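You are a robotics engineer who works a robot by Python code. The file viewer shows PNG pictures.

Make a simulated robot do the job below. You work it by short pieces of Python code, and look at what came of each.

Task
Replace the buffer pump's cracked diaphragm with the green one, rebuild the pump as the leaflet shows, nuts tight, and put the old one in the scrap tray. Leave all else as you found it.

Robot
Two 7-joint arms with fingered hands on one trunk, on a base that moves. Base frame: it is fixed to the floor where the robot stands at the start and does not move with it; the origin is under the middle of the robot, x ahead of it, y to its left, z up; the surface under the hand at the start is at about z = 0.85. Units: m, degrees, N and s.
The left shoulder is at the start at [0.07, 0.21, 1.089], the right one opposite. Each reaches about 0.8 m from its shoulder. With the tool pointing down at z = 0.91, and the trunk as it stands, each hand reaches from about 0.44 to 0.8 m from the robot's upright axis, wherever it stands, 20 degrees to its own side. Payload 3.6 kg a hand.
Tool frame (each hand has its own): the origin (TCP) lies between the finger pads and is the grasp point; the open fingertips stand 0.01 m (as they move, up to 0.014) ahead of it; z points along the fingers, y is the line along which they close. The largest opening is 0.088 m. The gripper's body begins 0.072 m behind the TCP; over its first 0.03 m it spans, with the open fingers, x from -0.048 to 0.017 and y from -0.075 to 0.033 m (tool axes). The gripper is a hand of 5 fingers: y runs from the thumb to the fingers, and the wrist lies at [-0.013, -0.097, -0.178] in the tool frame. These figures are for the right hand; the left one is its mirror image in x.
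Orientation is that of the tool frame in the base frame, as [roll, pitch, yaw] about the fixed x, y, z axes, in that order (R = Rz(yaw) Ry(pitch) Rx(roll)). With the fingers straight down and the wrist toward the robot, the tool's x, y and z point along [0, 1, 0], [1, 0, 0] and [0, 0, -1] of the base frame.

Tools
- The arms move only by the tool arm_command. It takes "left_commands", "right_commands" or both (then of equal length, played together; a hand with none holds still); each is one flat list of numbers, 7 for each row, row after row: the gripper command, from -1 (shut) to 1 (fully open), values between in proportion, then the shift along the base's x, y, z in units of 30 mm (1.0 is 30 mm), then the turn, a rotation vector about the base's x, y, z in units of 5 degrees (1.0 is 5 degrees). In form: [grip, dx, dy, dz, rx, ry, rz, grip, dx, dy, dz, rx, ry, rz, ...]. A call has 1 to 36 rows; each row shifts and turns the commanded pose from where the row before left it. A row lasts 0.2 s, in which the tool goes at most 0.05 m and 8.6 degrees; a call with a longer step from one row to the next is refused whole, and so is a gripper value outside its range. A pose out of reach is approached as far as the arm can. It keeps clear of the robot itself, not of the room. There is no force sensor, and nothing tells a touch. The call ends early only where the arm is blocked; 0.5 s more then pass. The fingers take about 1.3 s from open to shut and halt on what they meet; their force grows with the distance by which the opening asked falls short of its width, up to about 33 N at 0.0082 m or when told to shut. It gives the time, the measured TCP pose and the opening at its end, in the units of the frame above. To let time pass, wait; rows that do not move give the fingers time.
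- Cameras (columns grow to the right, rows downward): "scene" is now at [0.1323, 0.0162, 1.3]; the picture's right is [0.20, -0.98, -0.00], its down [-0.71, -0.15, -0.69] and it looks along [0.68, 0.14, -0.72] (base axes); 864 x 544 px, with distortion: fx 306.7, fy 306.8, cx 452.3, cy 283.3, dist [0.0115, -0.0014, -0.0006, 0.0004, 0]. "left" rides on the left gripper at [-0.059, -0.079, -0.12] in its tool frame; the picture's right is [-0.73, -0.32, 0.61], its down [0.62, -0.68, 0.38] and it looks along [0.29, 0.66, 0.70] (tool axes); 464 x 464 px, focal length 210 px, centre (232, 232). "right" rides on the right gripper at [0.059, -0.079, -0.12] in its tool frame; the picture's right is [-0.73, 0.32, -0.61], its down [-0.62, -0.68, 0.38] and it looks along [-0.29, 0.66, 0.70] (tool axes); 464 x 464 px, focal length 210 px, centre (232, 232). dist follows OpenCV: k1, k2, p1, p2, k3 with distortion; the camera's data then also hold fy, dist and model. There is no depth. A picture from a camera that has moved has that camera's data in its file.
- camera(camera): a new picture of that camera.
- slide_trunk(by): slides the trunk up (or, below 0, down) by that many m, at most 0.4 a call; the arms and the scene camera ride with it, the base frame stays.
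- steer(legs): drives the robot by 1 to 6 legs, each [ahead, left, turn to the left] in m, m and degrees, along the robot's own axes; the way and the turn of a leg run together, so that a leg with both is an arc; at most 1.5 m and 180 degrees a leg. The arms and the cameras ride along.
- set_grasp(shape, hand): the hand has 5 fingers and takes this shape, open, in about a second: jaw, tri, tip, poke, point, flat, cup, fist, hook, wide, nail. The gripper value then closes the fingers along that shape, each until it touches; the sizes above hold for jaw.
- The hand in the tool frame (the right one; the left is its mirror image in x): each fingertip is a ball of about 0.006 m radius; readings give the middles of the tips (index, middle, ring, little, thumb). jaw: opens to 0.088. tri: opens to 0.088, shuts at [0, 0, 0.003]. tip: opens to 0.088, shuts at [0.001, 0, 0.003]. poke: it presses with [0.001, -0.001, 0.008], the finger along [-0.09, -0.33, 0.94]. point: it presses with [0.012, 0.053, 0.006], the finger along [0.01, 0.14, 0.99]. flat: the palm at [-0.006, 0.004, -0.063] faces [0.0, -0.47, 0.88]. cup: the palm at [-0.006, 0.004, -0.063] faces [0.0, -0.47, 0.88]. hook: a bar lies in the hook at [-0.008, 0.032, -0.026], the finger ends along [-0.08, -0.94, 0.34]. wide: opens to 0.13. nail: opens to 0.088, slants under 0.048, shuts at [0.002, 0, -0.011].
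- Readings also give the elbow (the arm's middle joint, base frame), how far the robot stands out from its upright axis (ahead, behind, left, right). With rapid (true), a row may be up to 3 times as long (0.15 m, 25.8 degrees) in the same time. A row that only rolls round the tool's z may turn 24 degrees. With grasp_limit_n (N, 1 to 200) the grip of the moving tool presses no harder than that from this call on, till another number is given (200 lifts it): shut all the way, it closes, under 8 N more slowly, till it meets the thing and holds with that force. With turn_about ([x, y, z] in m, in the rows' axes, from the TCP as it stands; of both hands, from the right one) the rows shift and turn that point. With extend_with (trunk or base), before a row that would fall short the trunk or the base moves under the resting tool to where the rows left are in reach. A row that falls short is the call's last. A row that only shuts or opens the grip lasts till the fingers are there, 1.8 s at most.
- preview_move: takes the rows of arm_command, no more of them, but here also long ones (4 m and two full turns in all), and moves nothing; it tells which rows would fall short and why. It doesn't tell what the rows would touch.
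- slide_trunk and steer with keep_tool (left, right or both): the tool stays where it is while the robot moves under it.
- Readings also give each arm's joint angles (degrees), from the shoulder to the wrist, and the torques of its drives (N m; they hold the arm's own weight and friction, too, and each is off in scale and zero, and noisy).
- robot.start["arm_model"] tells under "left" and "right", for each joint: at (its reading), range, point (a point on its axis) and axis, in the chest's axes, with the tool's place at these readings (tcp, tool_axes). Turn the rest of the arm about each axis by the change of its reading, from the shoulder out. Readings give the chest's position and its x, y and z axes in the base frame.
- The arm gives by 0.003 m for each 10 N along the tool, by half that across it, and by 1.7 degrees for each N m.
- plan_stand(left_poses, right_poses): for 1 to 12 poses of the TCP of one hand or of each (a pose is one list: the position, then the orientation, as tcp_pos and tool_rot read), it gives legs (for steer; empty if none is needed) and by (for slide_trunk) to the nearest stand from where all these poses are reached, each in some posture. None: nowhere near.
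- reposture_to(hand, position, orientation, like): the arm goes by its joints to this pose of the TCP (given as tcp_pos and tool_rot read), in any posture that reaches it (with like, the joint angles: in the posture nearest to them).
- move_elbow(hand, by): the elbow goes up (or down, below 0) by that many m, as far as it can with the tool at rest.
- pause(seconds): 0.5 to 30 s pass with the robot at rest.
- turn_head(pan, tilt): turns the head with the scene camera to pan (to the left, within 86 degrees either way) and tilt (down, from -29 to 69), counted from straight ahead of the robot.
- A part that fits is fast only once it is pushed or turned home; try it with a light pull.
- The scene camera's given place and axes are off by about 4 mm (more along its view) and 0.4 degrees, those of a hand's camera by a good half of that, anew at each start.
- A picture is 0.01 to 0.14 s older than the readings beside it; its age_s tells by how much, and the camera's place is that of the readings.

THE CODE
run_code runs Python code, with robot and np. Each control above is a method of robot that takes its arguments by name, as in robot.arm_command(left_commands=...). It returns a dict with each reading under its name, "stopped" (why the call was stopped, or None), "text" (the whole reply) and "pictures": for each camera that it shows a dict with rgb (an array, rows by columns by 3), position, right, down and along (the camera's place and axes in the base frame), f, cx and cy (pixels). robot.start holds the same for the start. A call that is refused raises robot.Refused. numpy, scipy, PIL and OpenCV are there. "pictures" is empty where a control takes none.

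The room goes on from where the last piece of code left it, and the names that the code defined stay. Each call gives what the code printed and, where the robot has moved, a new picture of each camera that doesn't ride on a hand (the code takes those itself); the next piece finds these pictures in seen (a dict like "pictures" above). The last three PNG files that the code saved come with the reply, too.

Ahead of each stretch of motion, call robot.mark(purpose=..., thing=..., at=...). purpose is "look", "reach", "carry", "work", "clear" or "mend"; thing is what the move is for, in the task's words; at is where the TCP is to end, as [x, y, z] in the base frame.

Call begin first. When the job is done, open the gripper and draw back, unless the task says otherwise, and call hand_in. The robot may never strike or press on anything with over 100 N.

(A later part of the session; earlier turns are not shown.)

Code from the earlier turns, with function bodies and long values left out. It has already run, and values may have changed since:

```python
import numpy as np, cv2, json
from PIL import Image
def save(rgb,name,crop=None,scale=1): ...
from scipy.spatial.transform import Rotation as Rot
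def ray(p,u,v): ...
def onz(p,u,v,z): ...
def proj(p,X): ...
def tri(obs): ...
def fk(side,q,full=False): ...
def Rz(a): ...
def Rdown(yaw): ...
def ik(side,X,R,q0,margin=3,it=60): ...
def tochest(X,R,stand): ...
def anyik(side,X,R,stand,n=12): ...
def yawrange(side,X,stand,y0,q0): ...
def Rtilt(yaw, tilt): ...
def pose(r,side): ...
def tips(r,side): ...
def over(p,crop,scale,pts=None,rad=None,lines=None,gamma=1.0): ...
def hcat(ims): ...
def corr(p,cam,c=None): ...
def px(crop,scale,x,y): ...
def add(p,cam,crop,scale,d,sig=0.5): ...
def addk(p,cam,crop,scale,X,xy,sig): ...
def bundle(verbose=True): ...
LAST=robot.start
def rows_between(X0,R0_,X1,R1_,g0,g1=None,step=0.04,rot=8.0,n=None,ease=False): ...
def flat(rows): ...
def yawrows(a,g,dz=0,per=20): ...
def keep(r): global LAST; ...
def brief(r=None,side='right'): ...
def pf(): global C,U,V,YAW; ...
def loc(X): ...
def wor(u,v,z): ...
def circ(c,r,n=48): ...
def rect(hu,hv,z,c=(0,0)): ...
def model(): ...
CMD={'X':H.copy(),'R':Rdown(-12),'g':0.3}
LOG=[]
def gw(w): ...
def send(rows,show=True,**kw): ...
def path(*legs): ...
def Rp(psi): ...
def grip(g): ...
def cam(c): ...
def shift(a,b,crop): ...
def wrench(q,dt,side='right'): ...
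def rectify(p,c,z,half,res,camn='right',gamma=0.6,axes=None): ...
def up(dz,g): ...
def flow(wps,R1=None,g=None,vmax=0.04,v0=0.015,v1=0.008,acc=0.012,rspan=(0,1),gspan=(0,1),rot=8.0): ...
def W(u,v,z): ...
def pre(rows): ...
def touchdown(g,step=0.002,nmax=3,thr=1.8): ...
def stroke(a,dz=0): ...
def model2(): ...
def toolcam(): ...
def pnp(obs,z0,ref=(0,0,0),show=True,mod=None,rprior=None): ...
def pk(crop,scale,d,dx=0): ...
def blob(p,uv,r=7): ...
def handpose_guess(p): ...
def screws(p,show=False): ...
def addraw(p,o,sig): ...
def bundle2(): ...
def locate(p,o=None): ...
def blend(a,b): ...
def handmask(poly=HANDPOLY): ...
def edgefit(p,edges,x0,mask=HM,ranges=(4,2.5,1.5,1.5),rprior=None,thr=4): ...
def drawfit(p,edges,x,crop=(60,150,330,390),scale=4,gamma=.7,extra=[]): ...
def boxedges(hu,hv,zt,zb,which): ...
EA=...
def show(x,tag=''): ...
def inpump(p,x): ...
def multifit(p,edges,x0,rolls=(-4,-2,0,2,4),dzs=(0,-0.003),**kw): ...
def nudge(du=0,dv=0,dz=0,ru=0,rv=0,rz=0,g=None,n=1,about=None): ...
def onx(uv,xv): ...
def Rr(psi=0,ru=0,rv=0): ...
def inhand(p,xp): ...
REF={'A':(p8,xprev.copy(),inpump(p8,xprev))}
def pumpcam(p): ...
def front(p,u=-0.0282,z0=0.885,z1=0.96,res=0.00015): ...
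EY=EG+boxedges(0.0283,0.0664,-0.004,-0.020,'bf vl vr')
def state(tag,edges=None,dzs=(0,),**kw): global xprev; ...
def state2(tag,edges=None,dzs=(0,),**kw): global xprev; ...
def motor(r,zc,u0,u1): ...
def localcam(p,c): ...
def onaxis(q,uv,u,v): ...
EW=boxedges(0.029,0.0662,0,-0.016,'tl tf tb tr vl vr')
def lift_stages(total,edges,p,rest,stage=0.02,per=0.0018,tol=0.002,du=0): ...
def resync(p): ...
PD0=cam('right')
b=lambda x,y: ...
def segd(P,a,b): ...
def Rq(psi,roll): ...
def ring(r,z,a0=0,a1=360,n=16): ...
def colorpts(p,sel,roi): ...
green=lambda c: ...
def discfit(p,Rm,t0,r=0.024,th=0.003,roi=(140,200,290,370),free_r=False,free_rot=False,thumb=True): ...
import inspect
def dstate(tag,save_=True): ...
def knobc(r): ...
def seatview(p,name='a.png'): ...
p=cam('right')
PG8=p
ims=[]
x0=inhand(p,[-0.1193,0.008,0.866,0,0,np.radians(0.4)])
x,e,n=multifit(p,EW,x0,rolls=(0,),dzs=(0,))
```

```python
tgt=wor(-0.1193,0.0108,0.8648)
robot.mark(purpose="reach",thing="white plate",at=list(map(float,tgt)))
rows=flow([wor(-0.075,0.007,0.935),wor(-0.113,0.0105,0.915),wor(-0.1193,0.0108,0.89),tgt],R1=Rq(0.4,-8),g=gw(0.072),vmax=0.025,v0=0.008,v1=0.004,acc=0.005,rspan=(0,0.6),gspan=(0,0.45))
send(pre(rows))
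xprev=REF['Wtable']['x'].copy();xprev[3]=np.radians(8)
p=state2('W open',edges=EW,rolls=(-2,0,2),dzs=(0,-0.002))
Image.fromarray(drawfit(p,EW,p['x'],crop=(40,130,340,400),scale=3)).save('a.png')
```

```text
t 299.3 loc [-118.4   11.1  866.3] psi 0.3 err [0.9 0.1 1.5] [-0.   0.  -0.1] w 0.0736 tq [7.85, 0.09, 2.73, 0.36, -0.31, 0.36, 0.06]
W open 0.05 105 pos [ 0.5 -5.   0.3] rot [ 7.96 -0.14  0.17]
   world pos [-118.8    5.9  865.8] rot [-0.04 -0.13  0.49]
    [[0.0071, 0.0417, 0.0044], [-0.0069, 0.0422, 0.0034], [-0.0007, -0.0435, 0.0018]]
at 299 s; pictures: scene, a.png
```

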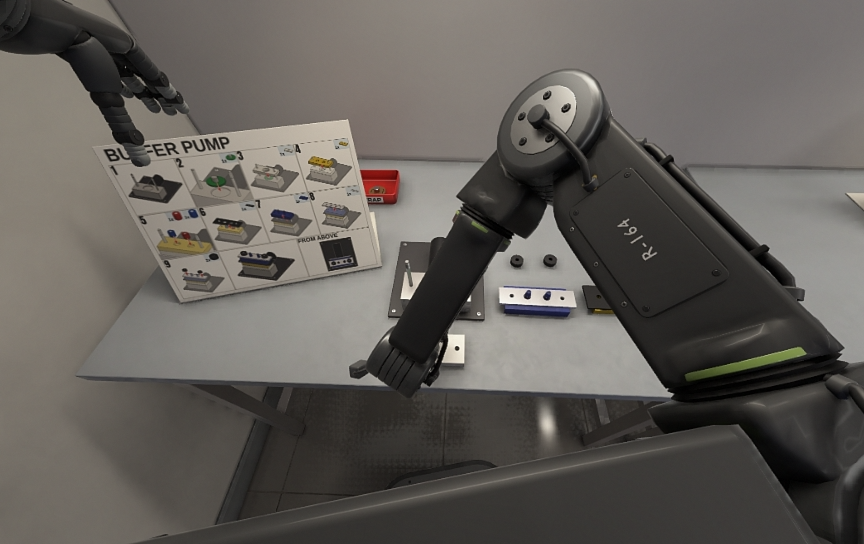

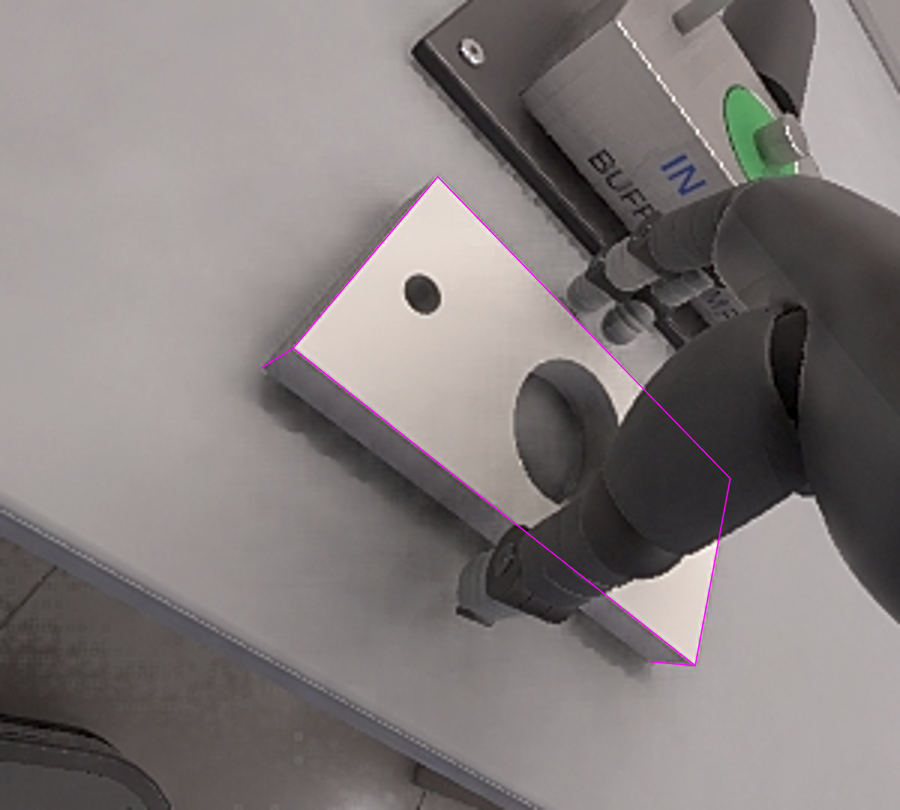

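```python
send(nudge(du=0.0006,dv=-0.0035,dz=-0.0019,n=2)+grip(-1)*3,grasp_limit_n=12)
xprev[:3]=[-0.0005,-0.0015,0.002]
p=state2('W shut',edges=EW,rolls=(-2,0,2),dzs=(0,-0.002))
robot.mark(purpose="carry",thing="white plate",at=list(map(float,wor(0,0.001,0.914))))
send(flow([CMD['X']+[0,0,0.03]],vmax=0.008,v0=0.002,v1=0.006,acc=0.002))
p=state2('W lifted',edges=EW,rolls=(-2,0,2),dzs=(0,-0.002))
Image.fromarray(drawfit(p,EW,p['x'],crop=(40,130,340,400),scale=3)).save('a.png')
```

```text
t 301.8 loc [-117.8    7.6  864.2] psi 0.3 err [0.9 0.1 1.3] [ 0.   0.1 -0.1] w 0.0542 tq [7.93, 0.68, 3.04, 0.57, -0.16, 0.35, 0.0]
W shut 0.05 110 pos [-0.  -1.3  3.2] rot [ 7.94 -0.29 -0.23]
   world pos [-118.7    6.5  866.3] rot [-0.06 -0.21  0.1 ]
    [[0.007, 0.0329, 0.0028], [-0.0068, 0.0318, 0.0028], [0.0, -0.0346, 0.0029]]
t 303.5 loc [-117.8    5.7  894.1] psi 0.4 err [ 0.5 -1.7  1.2] [-0.  0.  0.] w 0.0538 tq [8.34, 0.74, 3.28, 0.29, -0.24, 0.42, 0.01]
W lifted 0.06 109 pos [-0.1 -1.3  3.3] rot [ 8.13 -0.2   0.55]
   world pos [-118.8    6.5  896.4] rot [ 0.13 -0.16  0.98]
    [[0.0082, 0.0319, 0.0025], [-0.0068, 0.0318, 0.0028], [0.0, -0.0346, 0.0029]]
at 304 s; pictures: scene, a.png
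```

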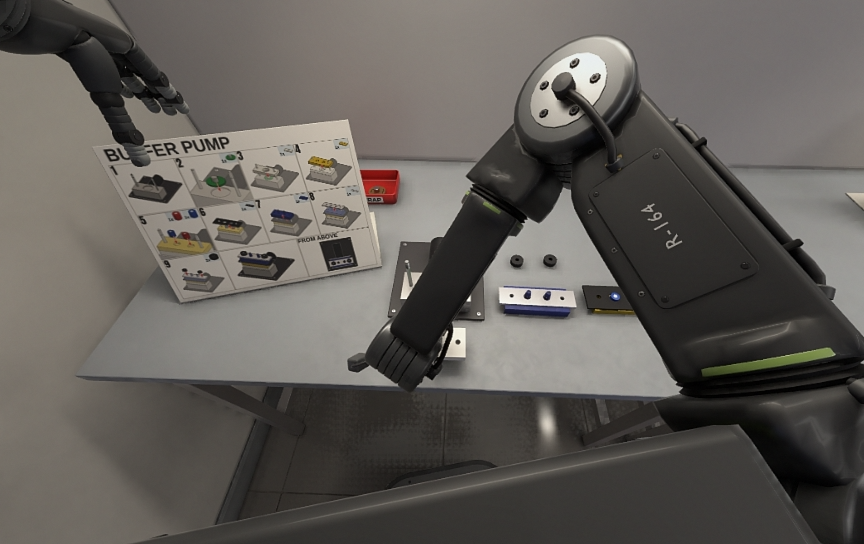

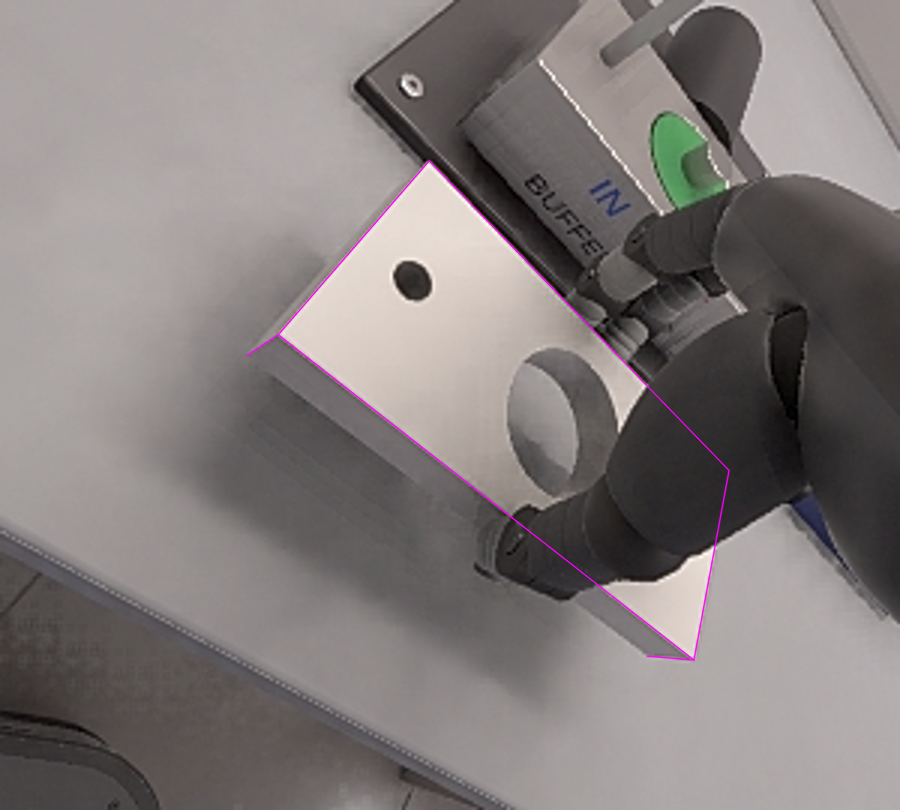

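```python
rows=flow([wor(-0.112,0.006,0.95),wor(-0.085,0.004,0.995),wor(-0.045,0.002,1.008),wor(-0.008,0.001,1.004),wor(0,0.001,0.9945)],R1=Rq(-0.3,-8.1),vmax=0.02,v0=0.005,v1=0.003,acc=0.003)
send(pre(rows))
p=state('W hover',edges=EW,rolls=(-2,0,2),dzs=(0,-0.002))
def holes(p,z=0,name='a.png',E=None):
    h,Rh=locate(p);S=[]
    for v in(0.052,-0.052):
        S.append((circ([0,v,0.9765],0.003)-h)@Rh)
        S.append((circ([0,v,p['w'][2]+z],0.004)-h)@Rh)
    Image.fromarray(drawfit(p,E,p['x'],crop=(60,140,340,400),scale=3.5,extra=S)).save(name)
holes(p,E=EW)
```

```text
t 306.9 loc [  2.1   0.4 995.5] psi -0.3 err [ 1.9 -1.   1. ] [-0.1 -0.3  0.1] w 0.0531 tq [8.78, 0.24, 3.24, -1.65, -0.71, 0.24, 0.07]
W hover 0.06 104 pos [-0.2 -1.5  3. ] rot [9.04 0.39 0.43]
   pump pos [  0.8   0.1 998. ] rot [0.92 0.13 0.18]
   F [-1.86 -0.8   0.61] [[0.0081, 0.0322, 0.004], [-0.0068, 0.0318, 0.0028], [0.0, -0.0346, 0.0029]]
at 307 s; pictures: scene, a.png
```

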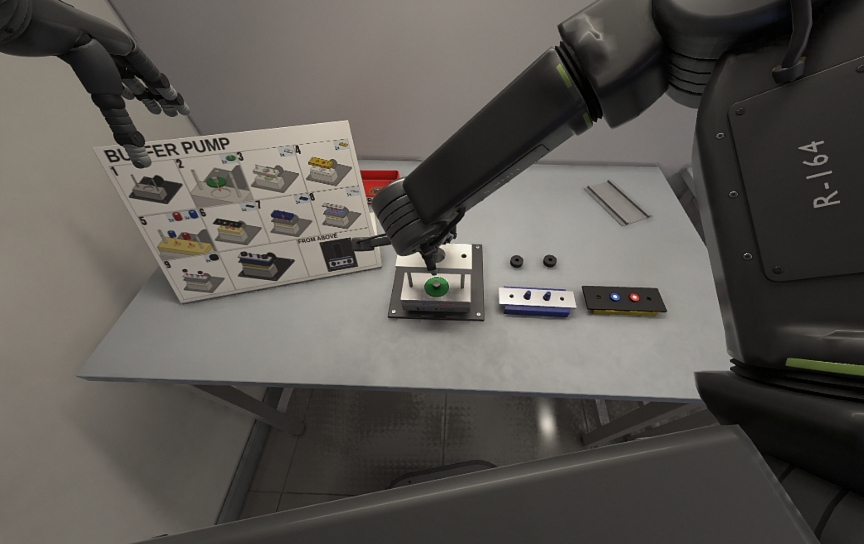

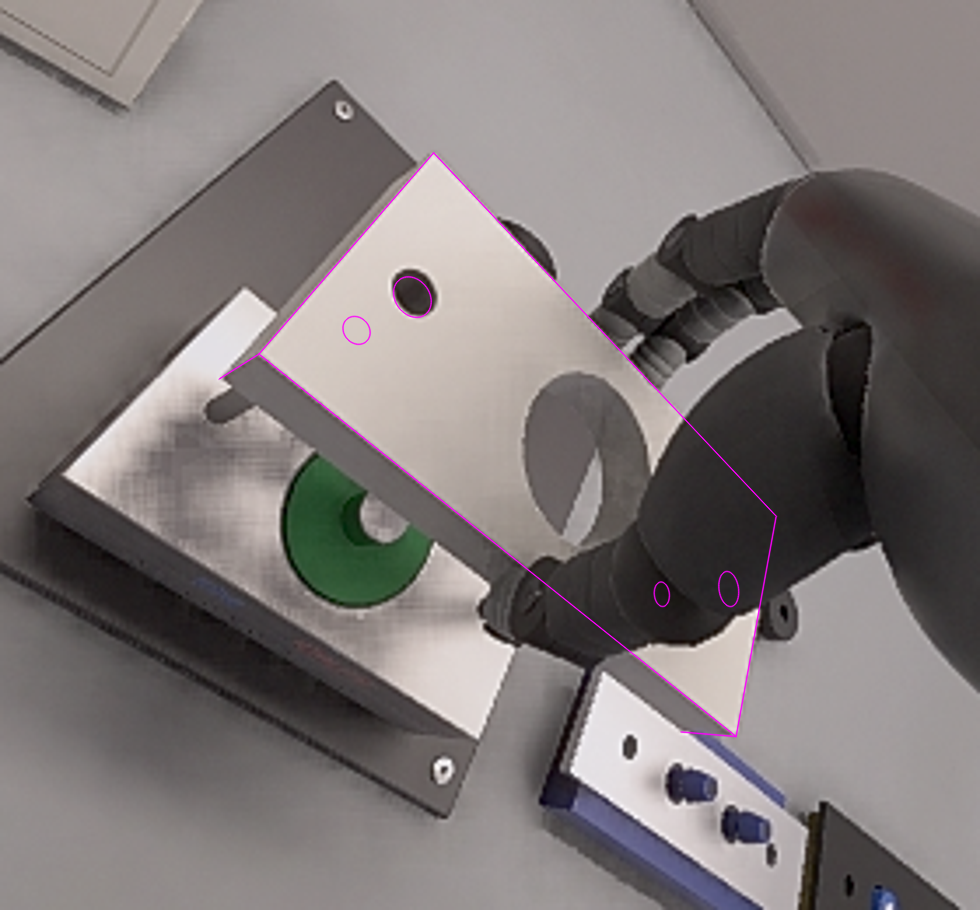

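```python
tb=np.array(LOG[-1][5])
send(nudge(du=-0.0007,dv=-0.0002,dz=-0.002,ru=-0.7,rz=-0.1)+nudge(dz=-0.014,n=8))
p=state('W on tips',edges=EW,rolls=(-2,0,2),dzs=(0,-0.002))
print('dF',wrench(LAST['right_joint angles'],np.array(LOG[-1][5])-tb)[:3])
holes(p,E=EW)
```

```text
t 309.2 loc [  0.8  -0.7 978.8] psi -0.2 err [ 1.1 -1.8  0.3] [ 0.1 -0.3  0.3] w 0.0541 tq [8.99, 0.47, 3.23, -1.33, -0.56, 0.26, 0.03]
W on tips 0.08 110 pos [-0.3 -1.2  3. ] rot [8.53 0.09 0.22]
   pump pos [ -1.3   0.5 982. ] rot [-0.07 -0.19  0.08]
   F [-0.75 -0.36 -0.04] [[0.0081, 0.0322, 0.004], [-0.0073, 0.0312, 0.0025], [0.0, -0.0346, 0.0029]]
dF [ 1.1038  0.458  -0.7297]
at 309 s; pictures: scene, a.png
```

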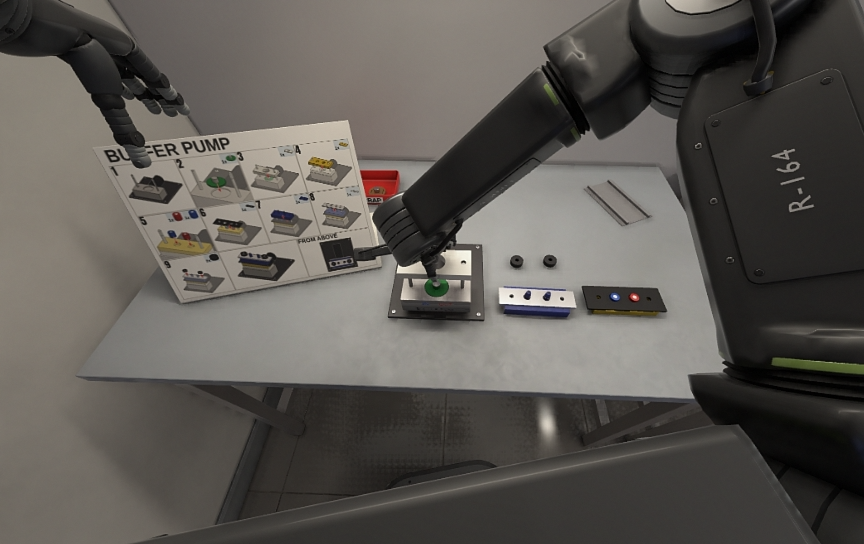

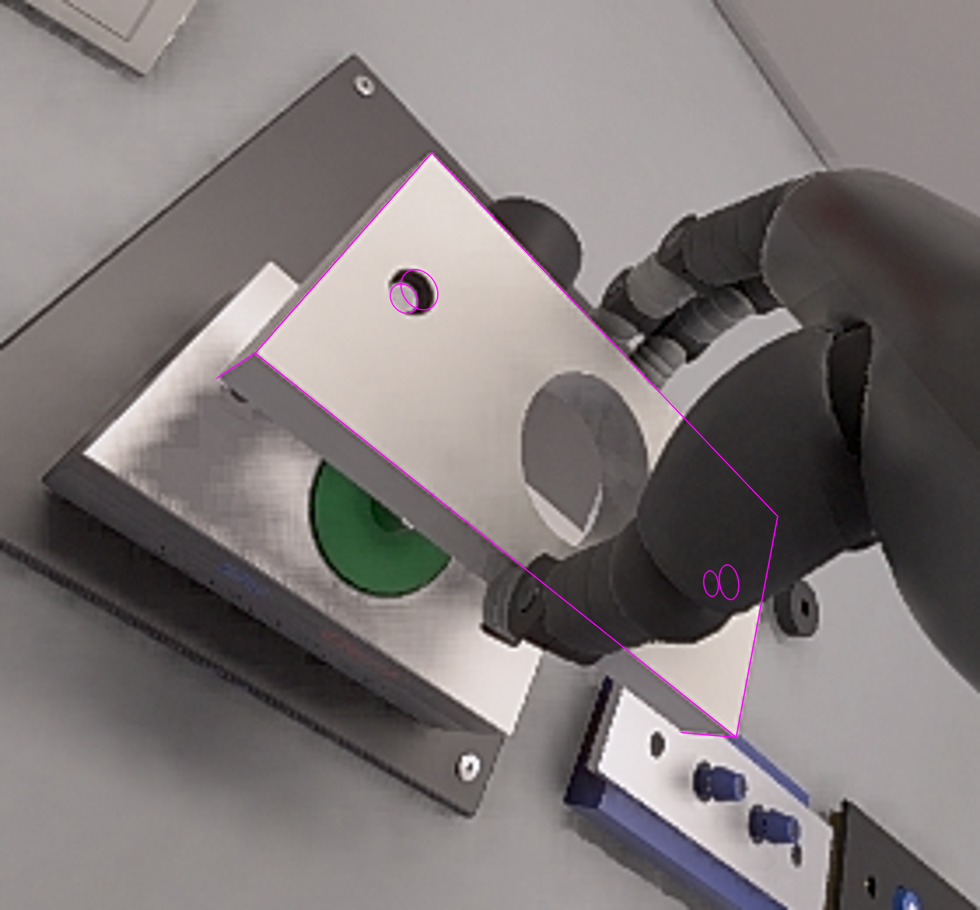

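```python
def lower_stages(zend,edges,p,rest,stage=0.022,per=0.002,tol=0.002,gain=0.6):
    z0=p['x'][2];out=[]
    total=p['w'][2]-zend;n=int(np.ceil(total/stage-1e-6))
    for i in range(n):
        e=p['w']-rest;dz=(p['w'][2]-zend)/(n-i)
        ru=float(np.clip(-np.degrees(e[3]),-1.5,1.5))*0.8
        du,dv=np.clip(-e[:2]*gain,-0.001,0.001)
        send(nudge(du=du,dv=dv,dz=-dz,ru=ru,n=int(np.ceil(dz/per))),show=False);p=state('stage%d'%i,edges=edges,rolls=(-2,0,2),dzs=(0,0.002),ranges=(2.5,1.5,1.5));out.append(p)
        if abs(p['x'][2]-z0)>tol or abs(np.degrees(p['w'][3]-rest[3]))>2: print('CHECK');break
    return out
o=lower_stages(0.9215,EW,p,REF['Wrest']);p=o[-1]
holes(p,E=EW)
```

```text
stage0 0.08 109 pos [-0.3 -1.2  2.9] rot [ 9.39 -0.    0.09]
   pump pos [  0.2  -0.8 961.1] rot [ 0.78 -0.18 -0.09]
   F [-0.4  -0.29 -0.98] [[0.0081, 0.0322, 0.004], [-0.0073, 0.0312, 0.0025], [0.0, -0.0346, 0.0029]]
stage1 0.10 110 pos [-0.4 -1.2  2.9] rot [8.79 0.04 0.1 ]
   pump pos [  0.1   1.  942.9] rot [-0.76 -0.35 -0.12]
   F [ 0.07 -0.47 -1.29] [[0.0079, 0.0319, 0.0048], [-0.0073, 0.0312, 0.0025], [0.0, -0.0346, 0.0029]]
stage2 0.08 101 pos [-2.3 -1.1  6.1] rot [12.07  1.81 -0.59]
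   pump pos [ -1.9  -0.3 924.6] rot [ 3.86  1.67 -0.76]
   F [ 1.88  2.38 -1.48] [[0.0065, 0.0324, 0.0037], [-0.0073, 0.0312, 0.0025], [0.001, -0.0344, 0.0024]]
CHECK
at 317 s; pictures: scene, a.png
```

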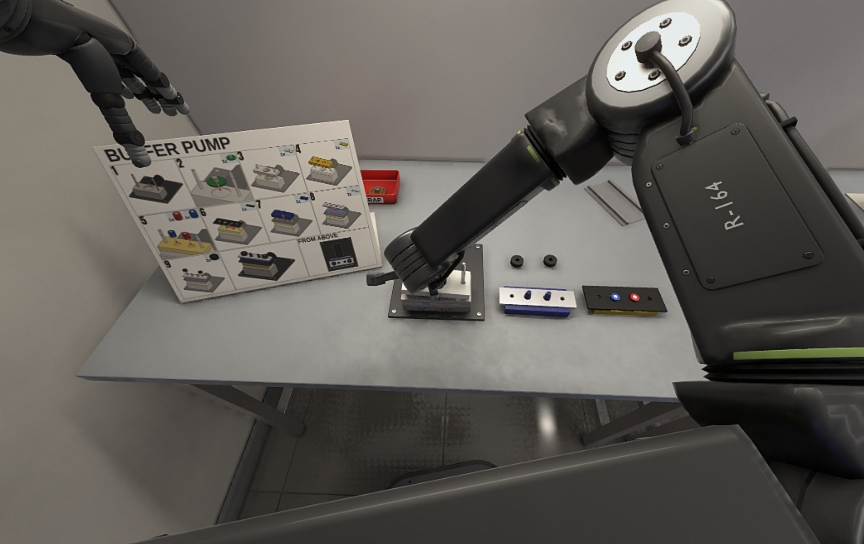

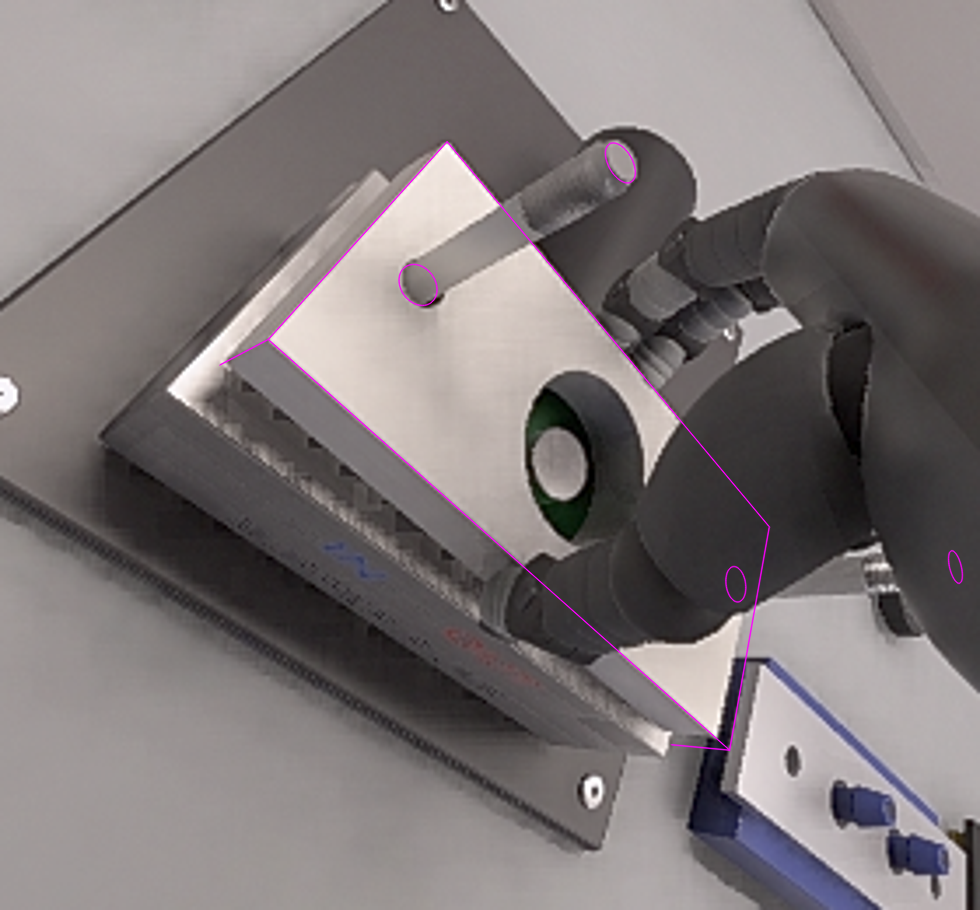

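```python
x,e,n=multifit(p,EW,[-0.0005,-0.0012,0.003,np.radians(13),0,0],rolls=(-2,0,2,4),dzs=(0,0.002,-0.002));show(x,'%.2f %d'%(e,n));p['x']=x;p['w']=inpump(p,x);show(p['w']);xprev=x
h,Rh=locate(p);print(h*1000,np.degrees(Rot.from_matrix(Rh).as_rotvec()))
holes(p,E=EW)
save(p['rgb'],'b.png',crop=(80,150,330,400),scale=4)
for l in LOG[-5:]: print('%.1f'%l[0],np.round(loc(l[1])*1000,1),np.round(l[2]*1000,1),np.round(l[3],1),l[4],l[5])
```

```text
0.08 101 pos [-0.4 -0.9  3.2] rot [12.58  0.13 -0.45]
 pos [  0.1  -0.6 921.7] rot [ 4.37  0.01 -0.5 ]
[  0.4451  -0.0973 918.4324] [-8.2112 -0.0828 -0.0498]
306.9 [ -0.    1.  994.5] [ 1.9 -1.   1. ] [-0.1 -0.3  0.1] 0.0531 [8.78, 0.24, 3.24, -1.65, -0.71, 0.24, 0.07]
309.2 [ -0.7   0.8 978.5] [ 1.1 -1.8  0.3] [ 0.1 -0.3  0.3] 0.0541 [8.99, 0.47, 3.23, -1.33, -0.56, 0.26, 0.03]
311.8 [  0.    0.3 958.3] [ 0.9 -0.9  1.5] [-0.1 -0.2  0.2] 0.0541 [9.07, 0.31, 3.46, -1.11, -0.65, 0.38, 0.05]
314.3 [ -0.2   0.6 938.5] [ 2.6 -0.8 -0. ] [-0.3 -0.1  0.1] 0.054 [9.06, 0.16, 3.61, -0.96, -0.63, 0.33, 0.01]
316.8 [ -0.3  -0.1 917.1] [ 2.8 -0.4  1.6] [ 0.1 -0.1  0.3] 0.0535 [8.84, 0.83, 2.44, -0.33, -0.14, 0.72, -0.06]
at 317 s; pictures: a.png, b.png
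```

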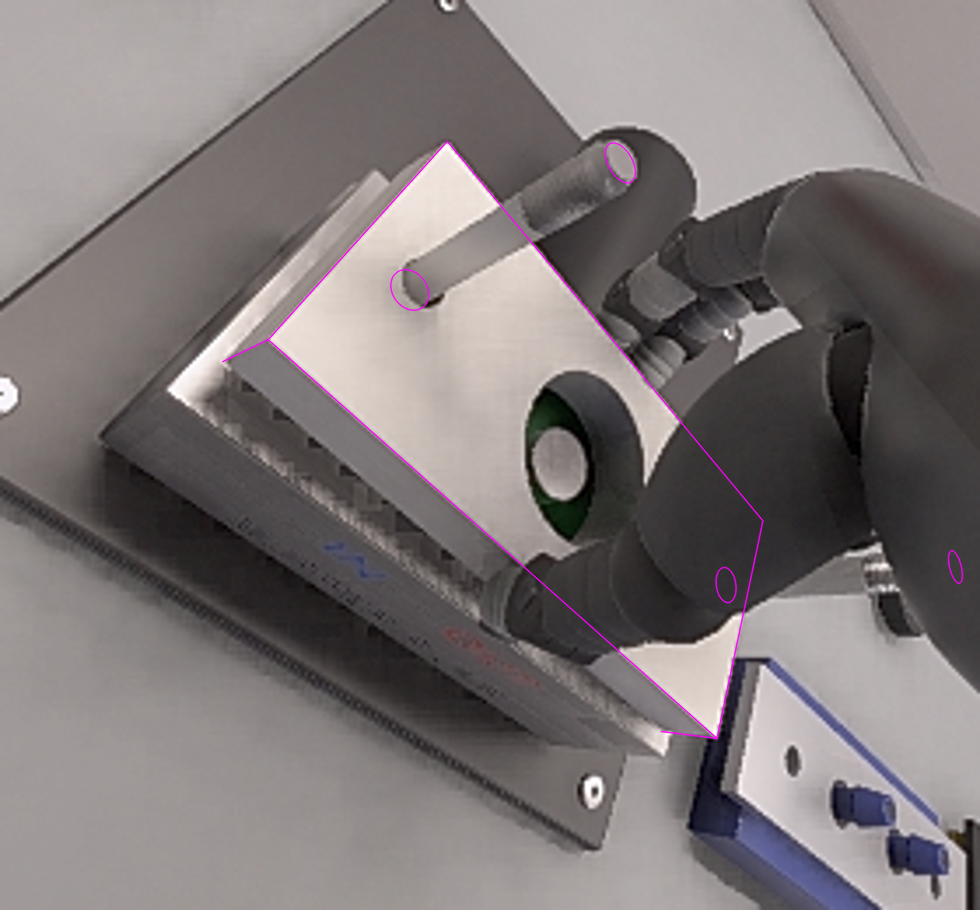

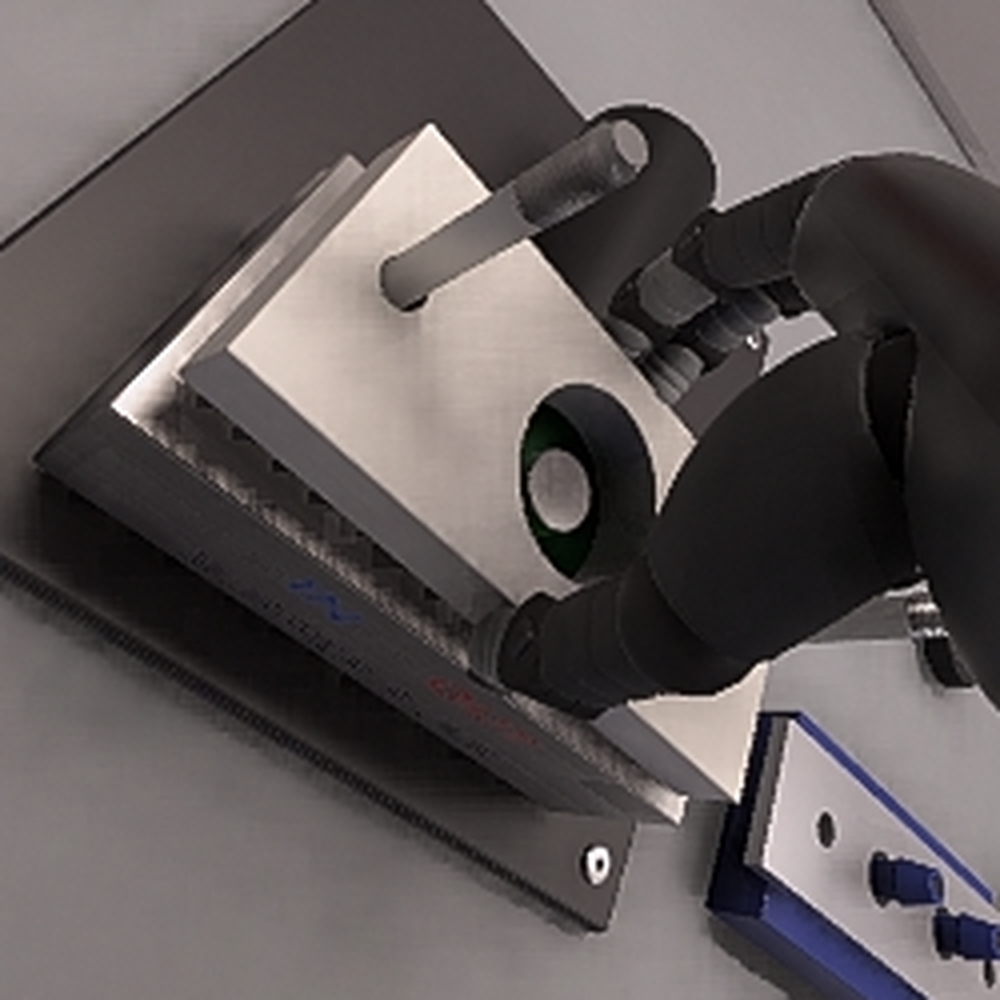

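```python
send(nudge(du=0.0004,dv=-0.0003,dz=0.0004,ru=-4.0,about=(0,-0.066,-0.018),n=5))
p=state('W level',edges=EW,rolls=(-4,-2,0,2),dzs=(0,0.002,-0.002))
holes(p,E=EW)
```

```text
t 318.0 loc [  2.7  -0.4 915.7] psi -0.4 err [ 2.3 -1.6  2.8] [ 0.4 -0.2  0.1] w 0.0536 tq [7.86, 0.83, 1.91, -0.42, 0.43, 0.51, -0.06]
W level 0.07 100 pos [-2.  -1.6  5.4] rot [12.47  1.61  0.06]
   pump pos [ -1.2   0.2 921.1] rot [ 0.55  1.43 -0.41]
   F [2.68 2.58 0.91] [[0.0073, 0.0303, 0.0041], [-0.0073, 0.0312, 0.0025], [-0.0003, -0.0337, 0.0033]]
at 318 s; pictures: scene, a.png
```

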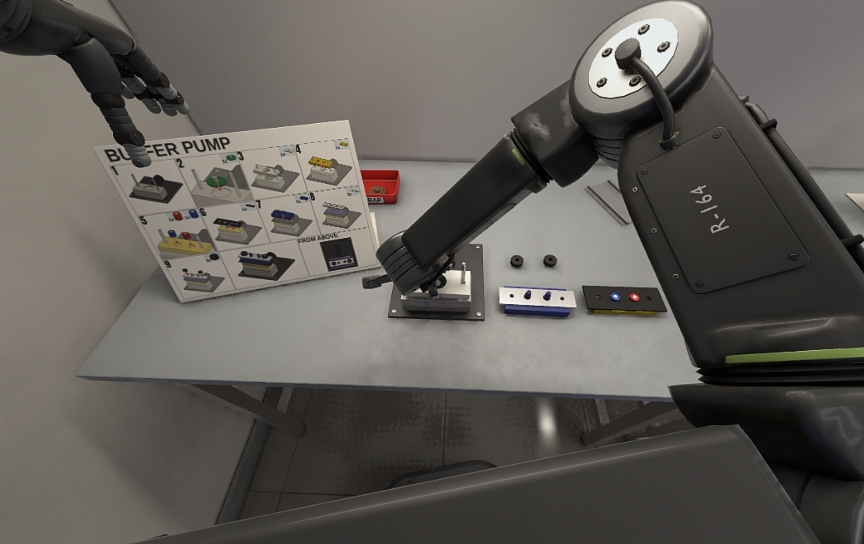

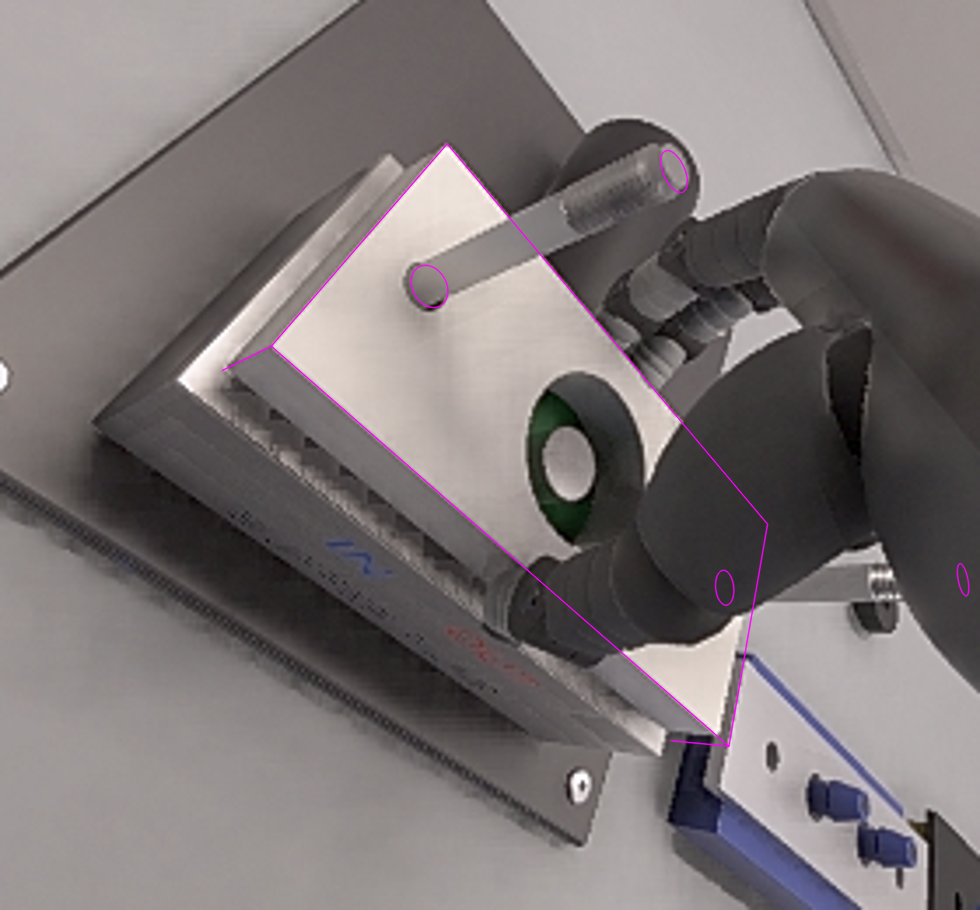

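```python
x,e,n=multifit(p,EW,[-0.0005,-0.001,0.003,np.radians(12.5),0,0],rolls=(-1,0,1),dzs=(0,),ranges=(2,1.5,1.5));show(x,'%.2f %d'%(e,n));p['x']=x;p['w']=inpump(p,x);show(p['w']);xprev=x
h,Rh=locate(p);print(h*1000,np.degrees(Rot.from_matrix(Rh).as_rotvec()))
holes(p,E=EW)
```

```text
0.06 99 pos [-0.5 -1.5  3.2] rot [12.95  0.31  0.19]
 pos [  0.3  -0.2 918.8] rot [ 1.03  0.15 -0.14]
[  0.7897   0.6064 915.4306] [-11.9241  -0.1373  -0.32  ]
at 318 s; pictures: a.png
```

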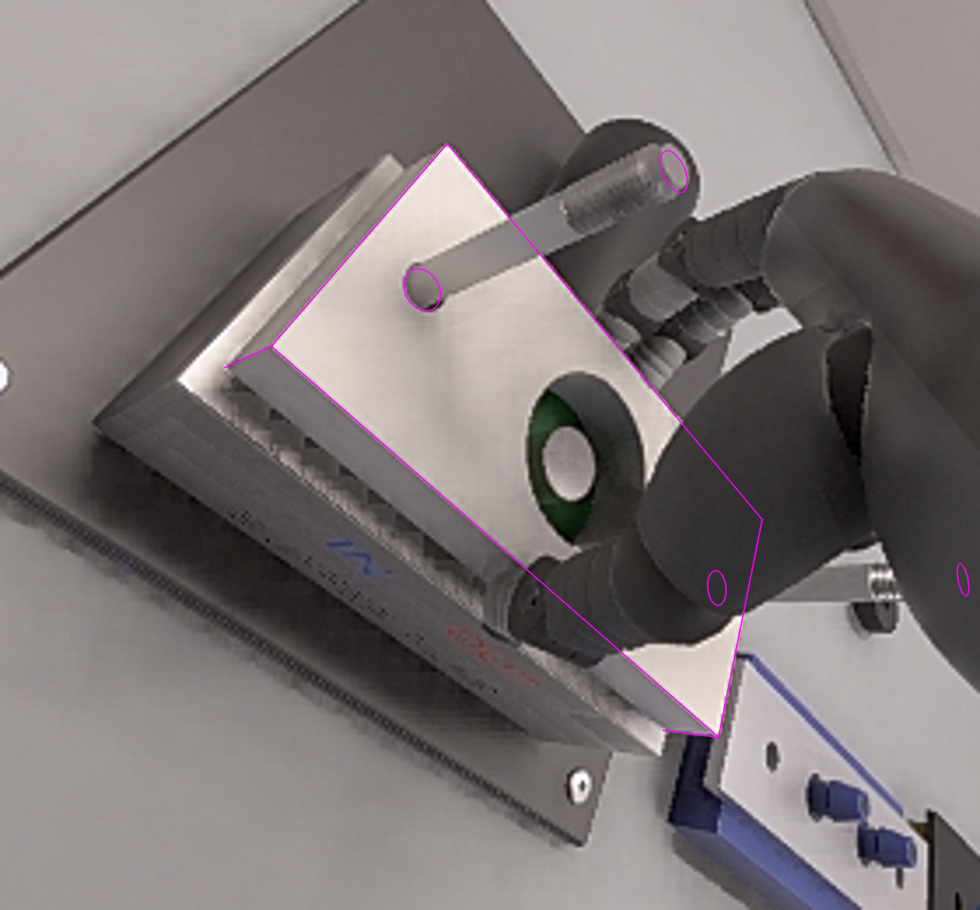

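```python
robot.mark(purpose="clear",thing="white plate",at=list(map(float,wor(0,0.001,0.95))))
send(grip(gw(0.066)))
send(flow([CMD['X']+[0,0,0.036]],g=gw(0.072),vmax=0.012,v0=0.003,v1=0.01,acc=0.003))
p=cam('right');resync(p)
x,e,n=multifit(p,EW,inhand(p,REF['Wrest']),rolls=(0,),dzs=(0,),ranges=(2.5,1.5,1.5));p['x']=x;p['w']=inpump(p,x);show(p['w'],'W %.2f %d'%(e,n));show(REF['Wrest'],'ref')
holes(p,E=EW);PW1=p
```

```text
t 319.6 loc [  2.2  -0.9 913.7] psi -0.3 err [ 1.7 -2.   0.8] [ 0.1 -0.1  0.1] w 0.0665 tq [8.96, 0.68, 3.03, -0.37, -0.14, 0.21, -0.02]
t 321.2 loc [  2.   -0.6 950.4] psi -0.3 err [ 1.6 -1.6  1.5] [0.1 0.  0.1] w 0.0724 tq [9.63, 0.89, 3.49, -0.7, -0.3, 0.36, 0.01]
resync [ 0.2 -1.   1.1]
W 0.07 124 pos [ -0.6  -0.4 917.2] rot [ 0.14  0.04 -0.37]
ref pos [ -0.1  -0.3 916.5] rot [ 0.19 -0.31  0.09]
at 321 s; pictures: scene, a.png
```

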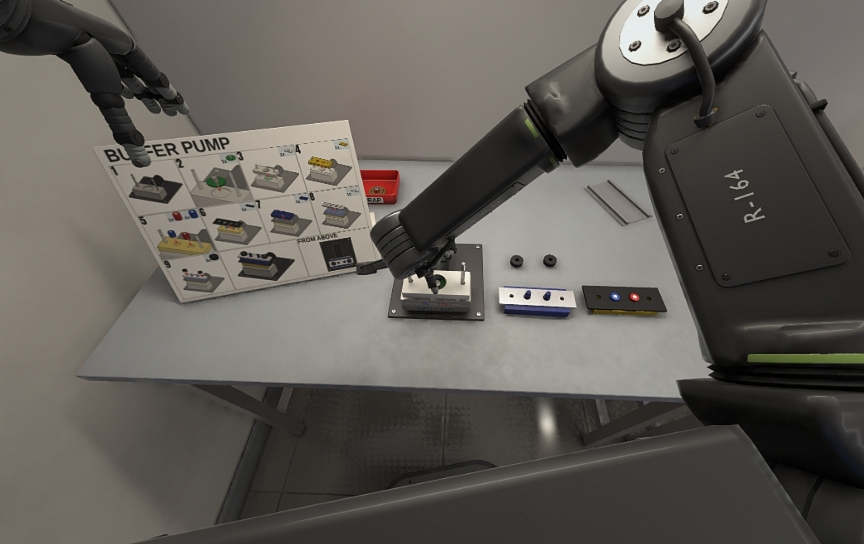

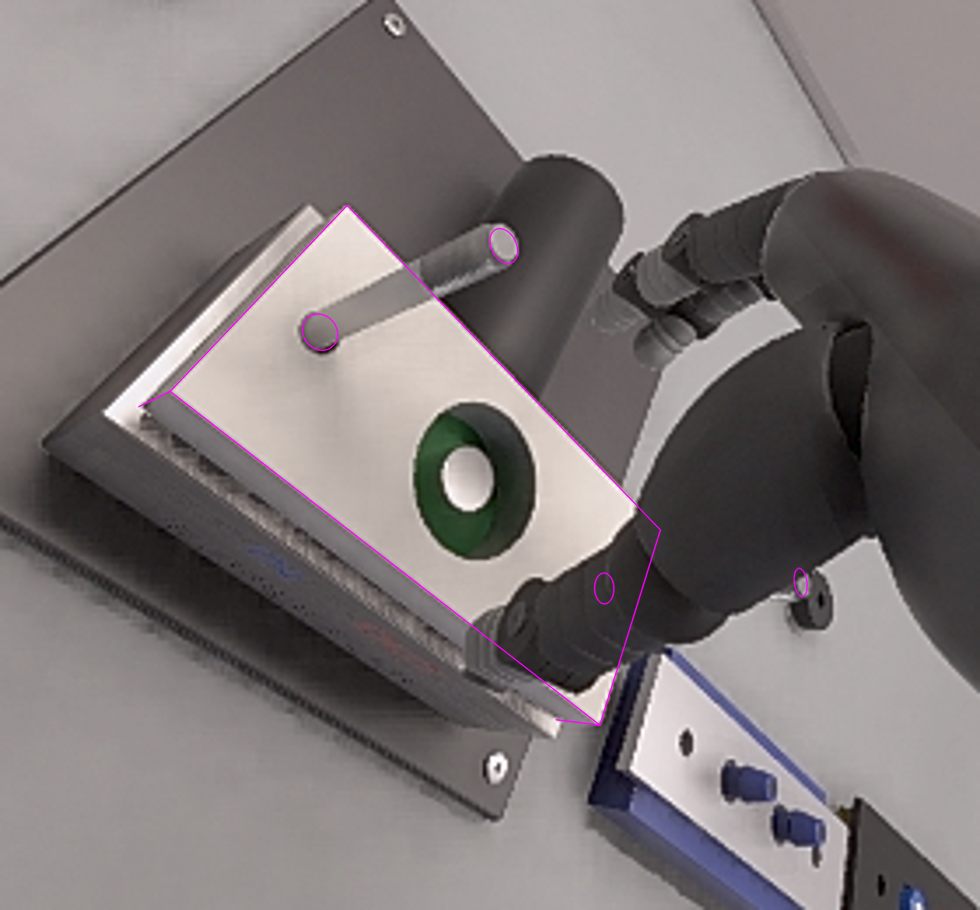

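```python
robot.mark(purpose="reach",thing="yellow plate with valves and gasket",at=list(map(float,wor(0.009,-0.391,0.862))))
rows=flow([wor(0,-0.002,0.985),wor(0.002,-0.06,1.012),wor(0.006,-0.25,0.99),wor(0.009,-0.375,0.935),wor(0.009,-0.391,0.895)],R1=Rq(-1,-8),g=gw(0.072),vmax=0.04,v0=0.012,v1=0.006,acc=0.008,rspan=(0.2,0.9))
send(pre(rows))
p=cam('right');Rg,tg=handpose_guess(p)
def guess(p,w):
    Rg,tg=handpose_guess(p);return np.r_[Rg@(np.array(w[:3])-loc(CMD['X'])),Rot.from_matrix(Rg@Rot.from_rotvec(w[3:]).as_matrix()).as_rotvec()]
xprev=guess(p,[0.0085,-0.392,0.870,0,0,np.radians(-1)])
p=state2('Y hover',edges=EY,rolls=(0,),dzs=(0,-0.002,0.002));PY2=p
Image.fromarray(drawfit(p,EY,p['x'],crop=(40,130,340,400),scale=3.5)).save('a.png')
save(p['rgb'],'b.png',crop=(60,150,300,390),scale=4)
```

```text
t 324.8 loc [  12.1 -393.4  895.7] psi -1.0 err [ 2.5 -3.   0.7] [ 0.1 -0.   0. ] w 0.0725 tq [3.23, -3.62, 4.15, 0.83, -0.49, -0.08, 0.01]
Y hover 0.20 191 pos [ -4.    3.8 -22.6] rot [8.62 0.19 1.05]
   world pos [   5.  -390.3  872.1] rot [0.72 0.26 0.06]
    [[0.0074, 0.0419, 0.0042], [-0.0084, 0.0403, 0.0027], [-0.0006, -0.043, 0.0034]]
at 325 s; pictures: scene, a.png, b.png
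```

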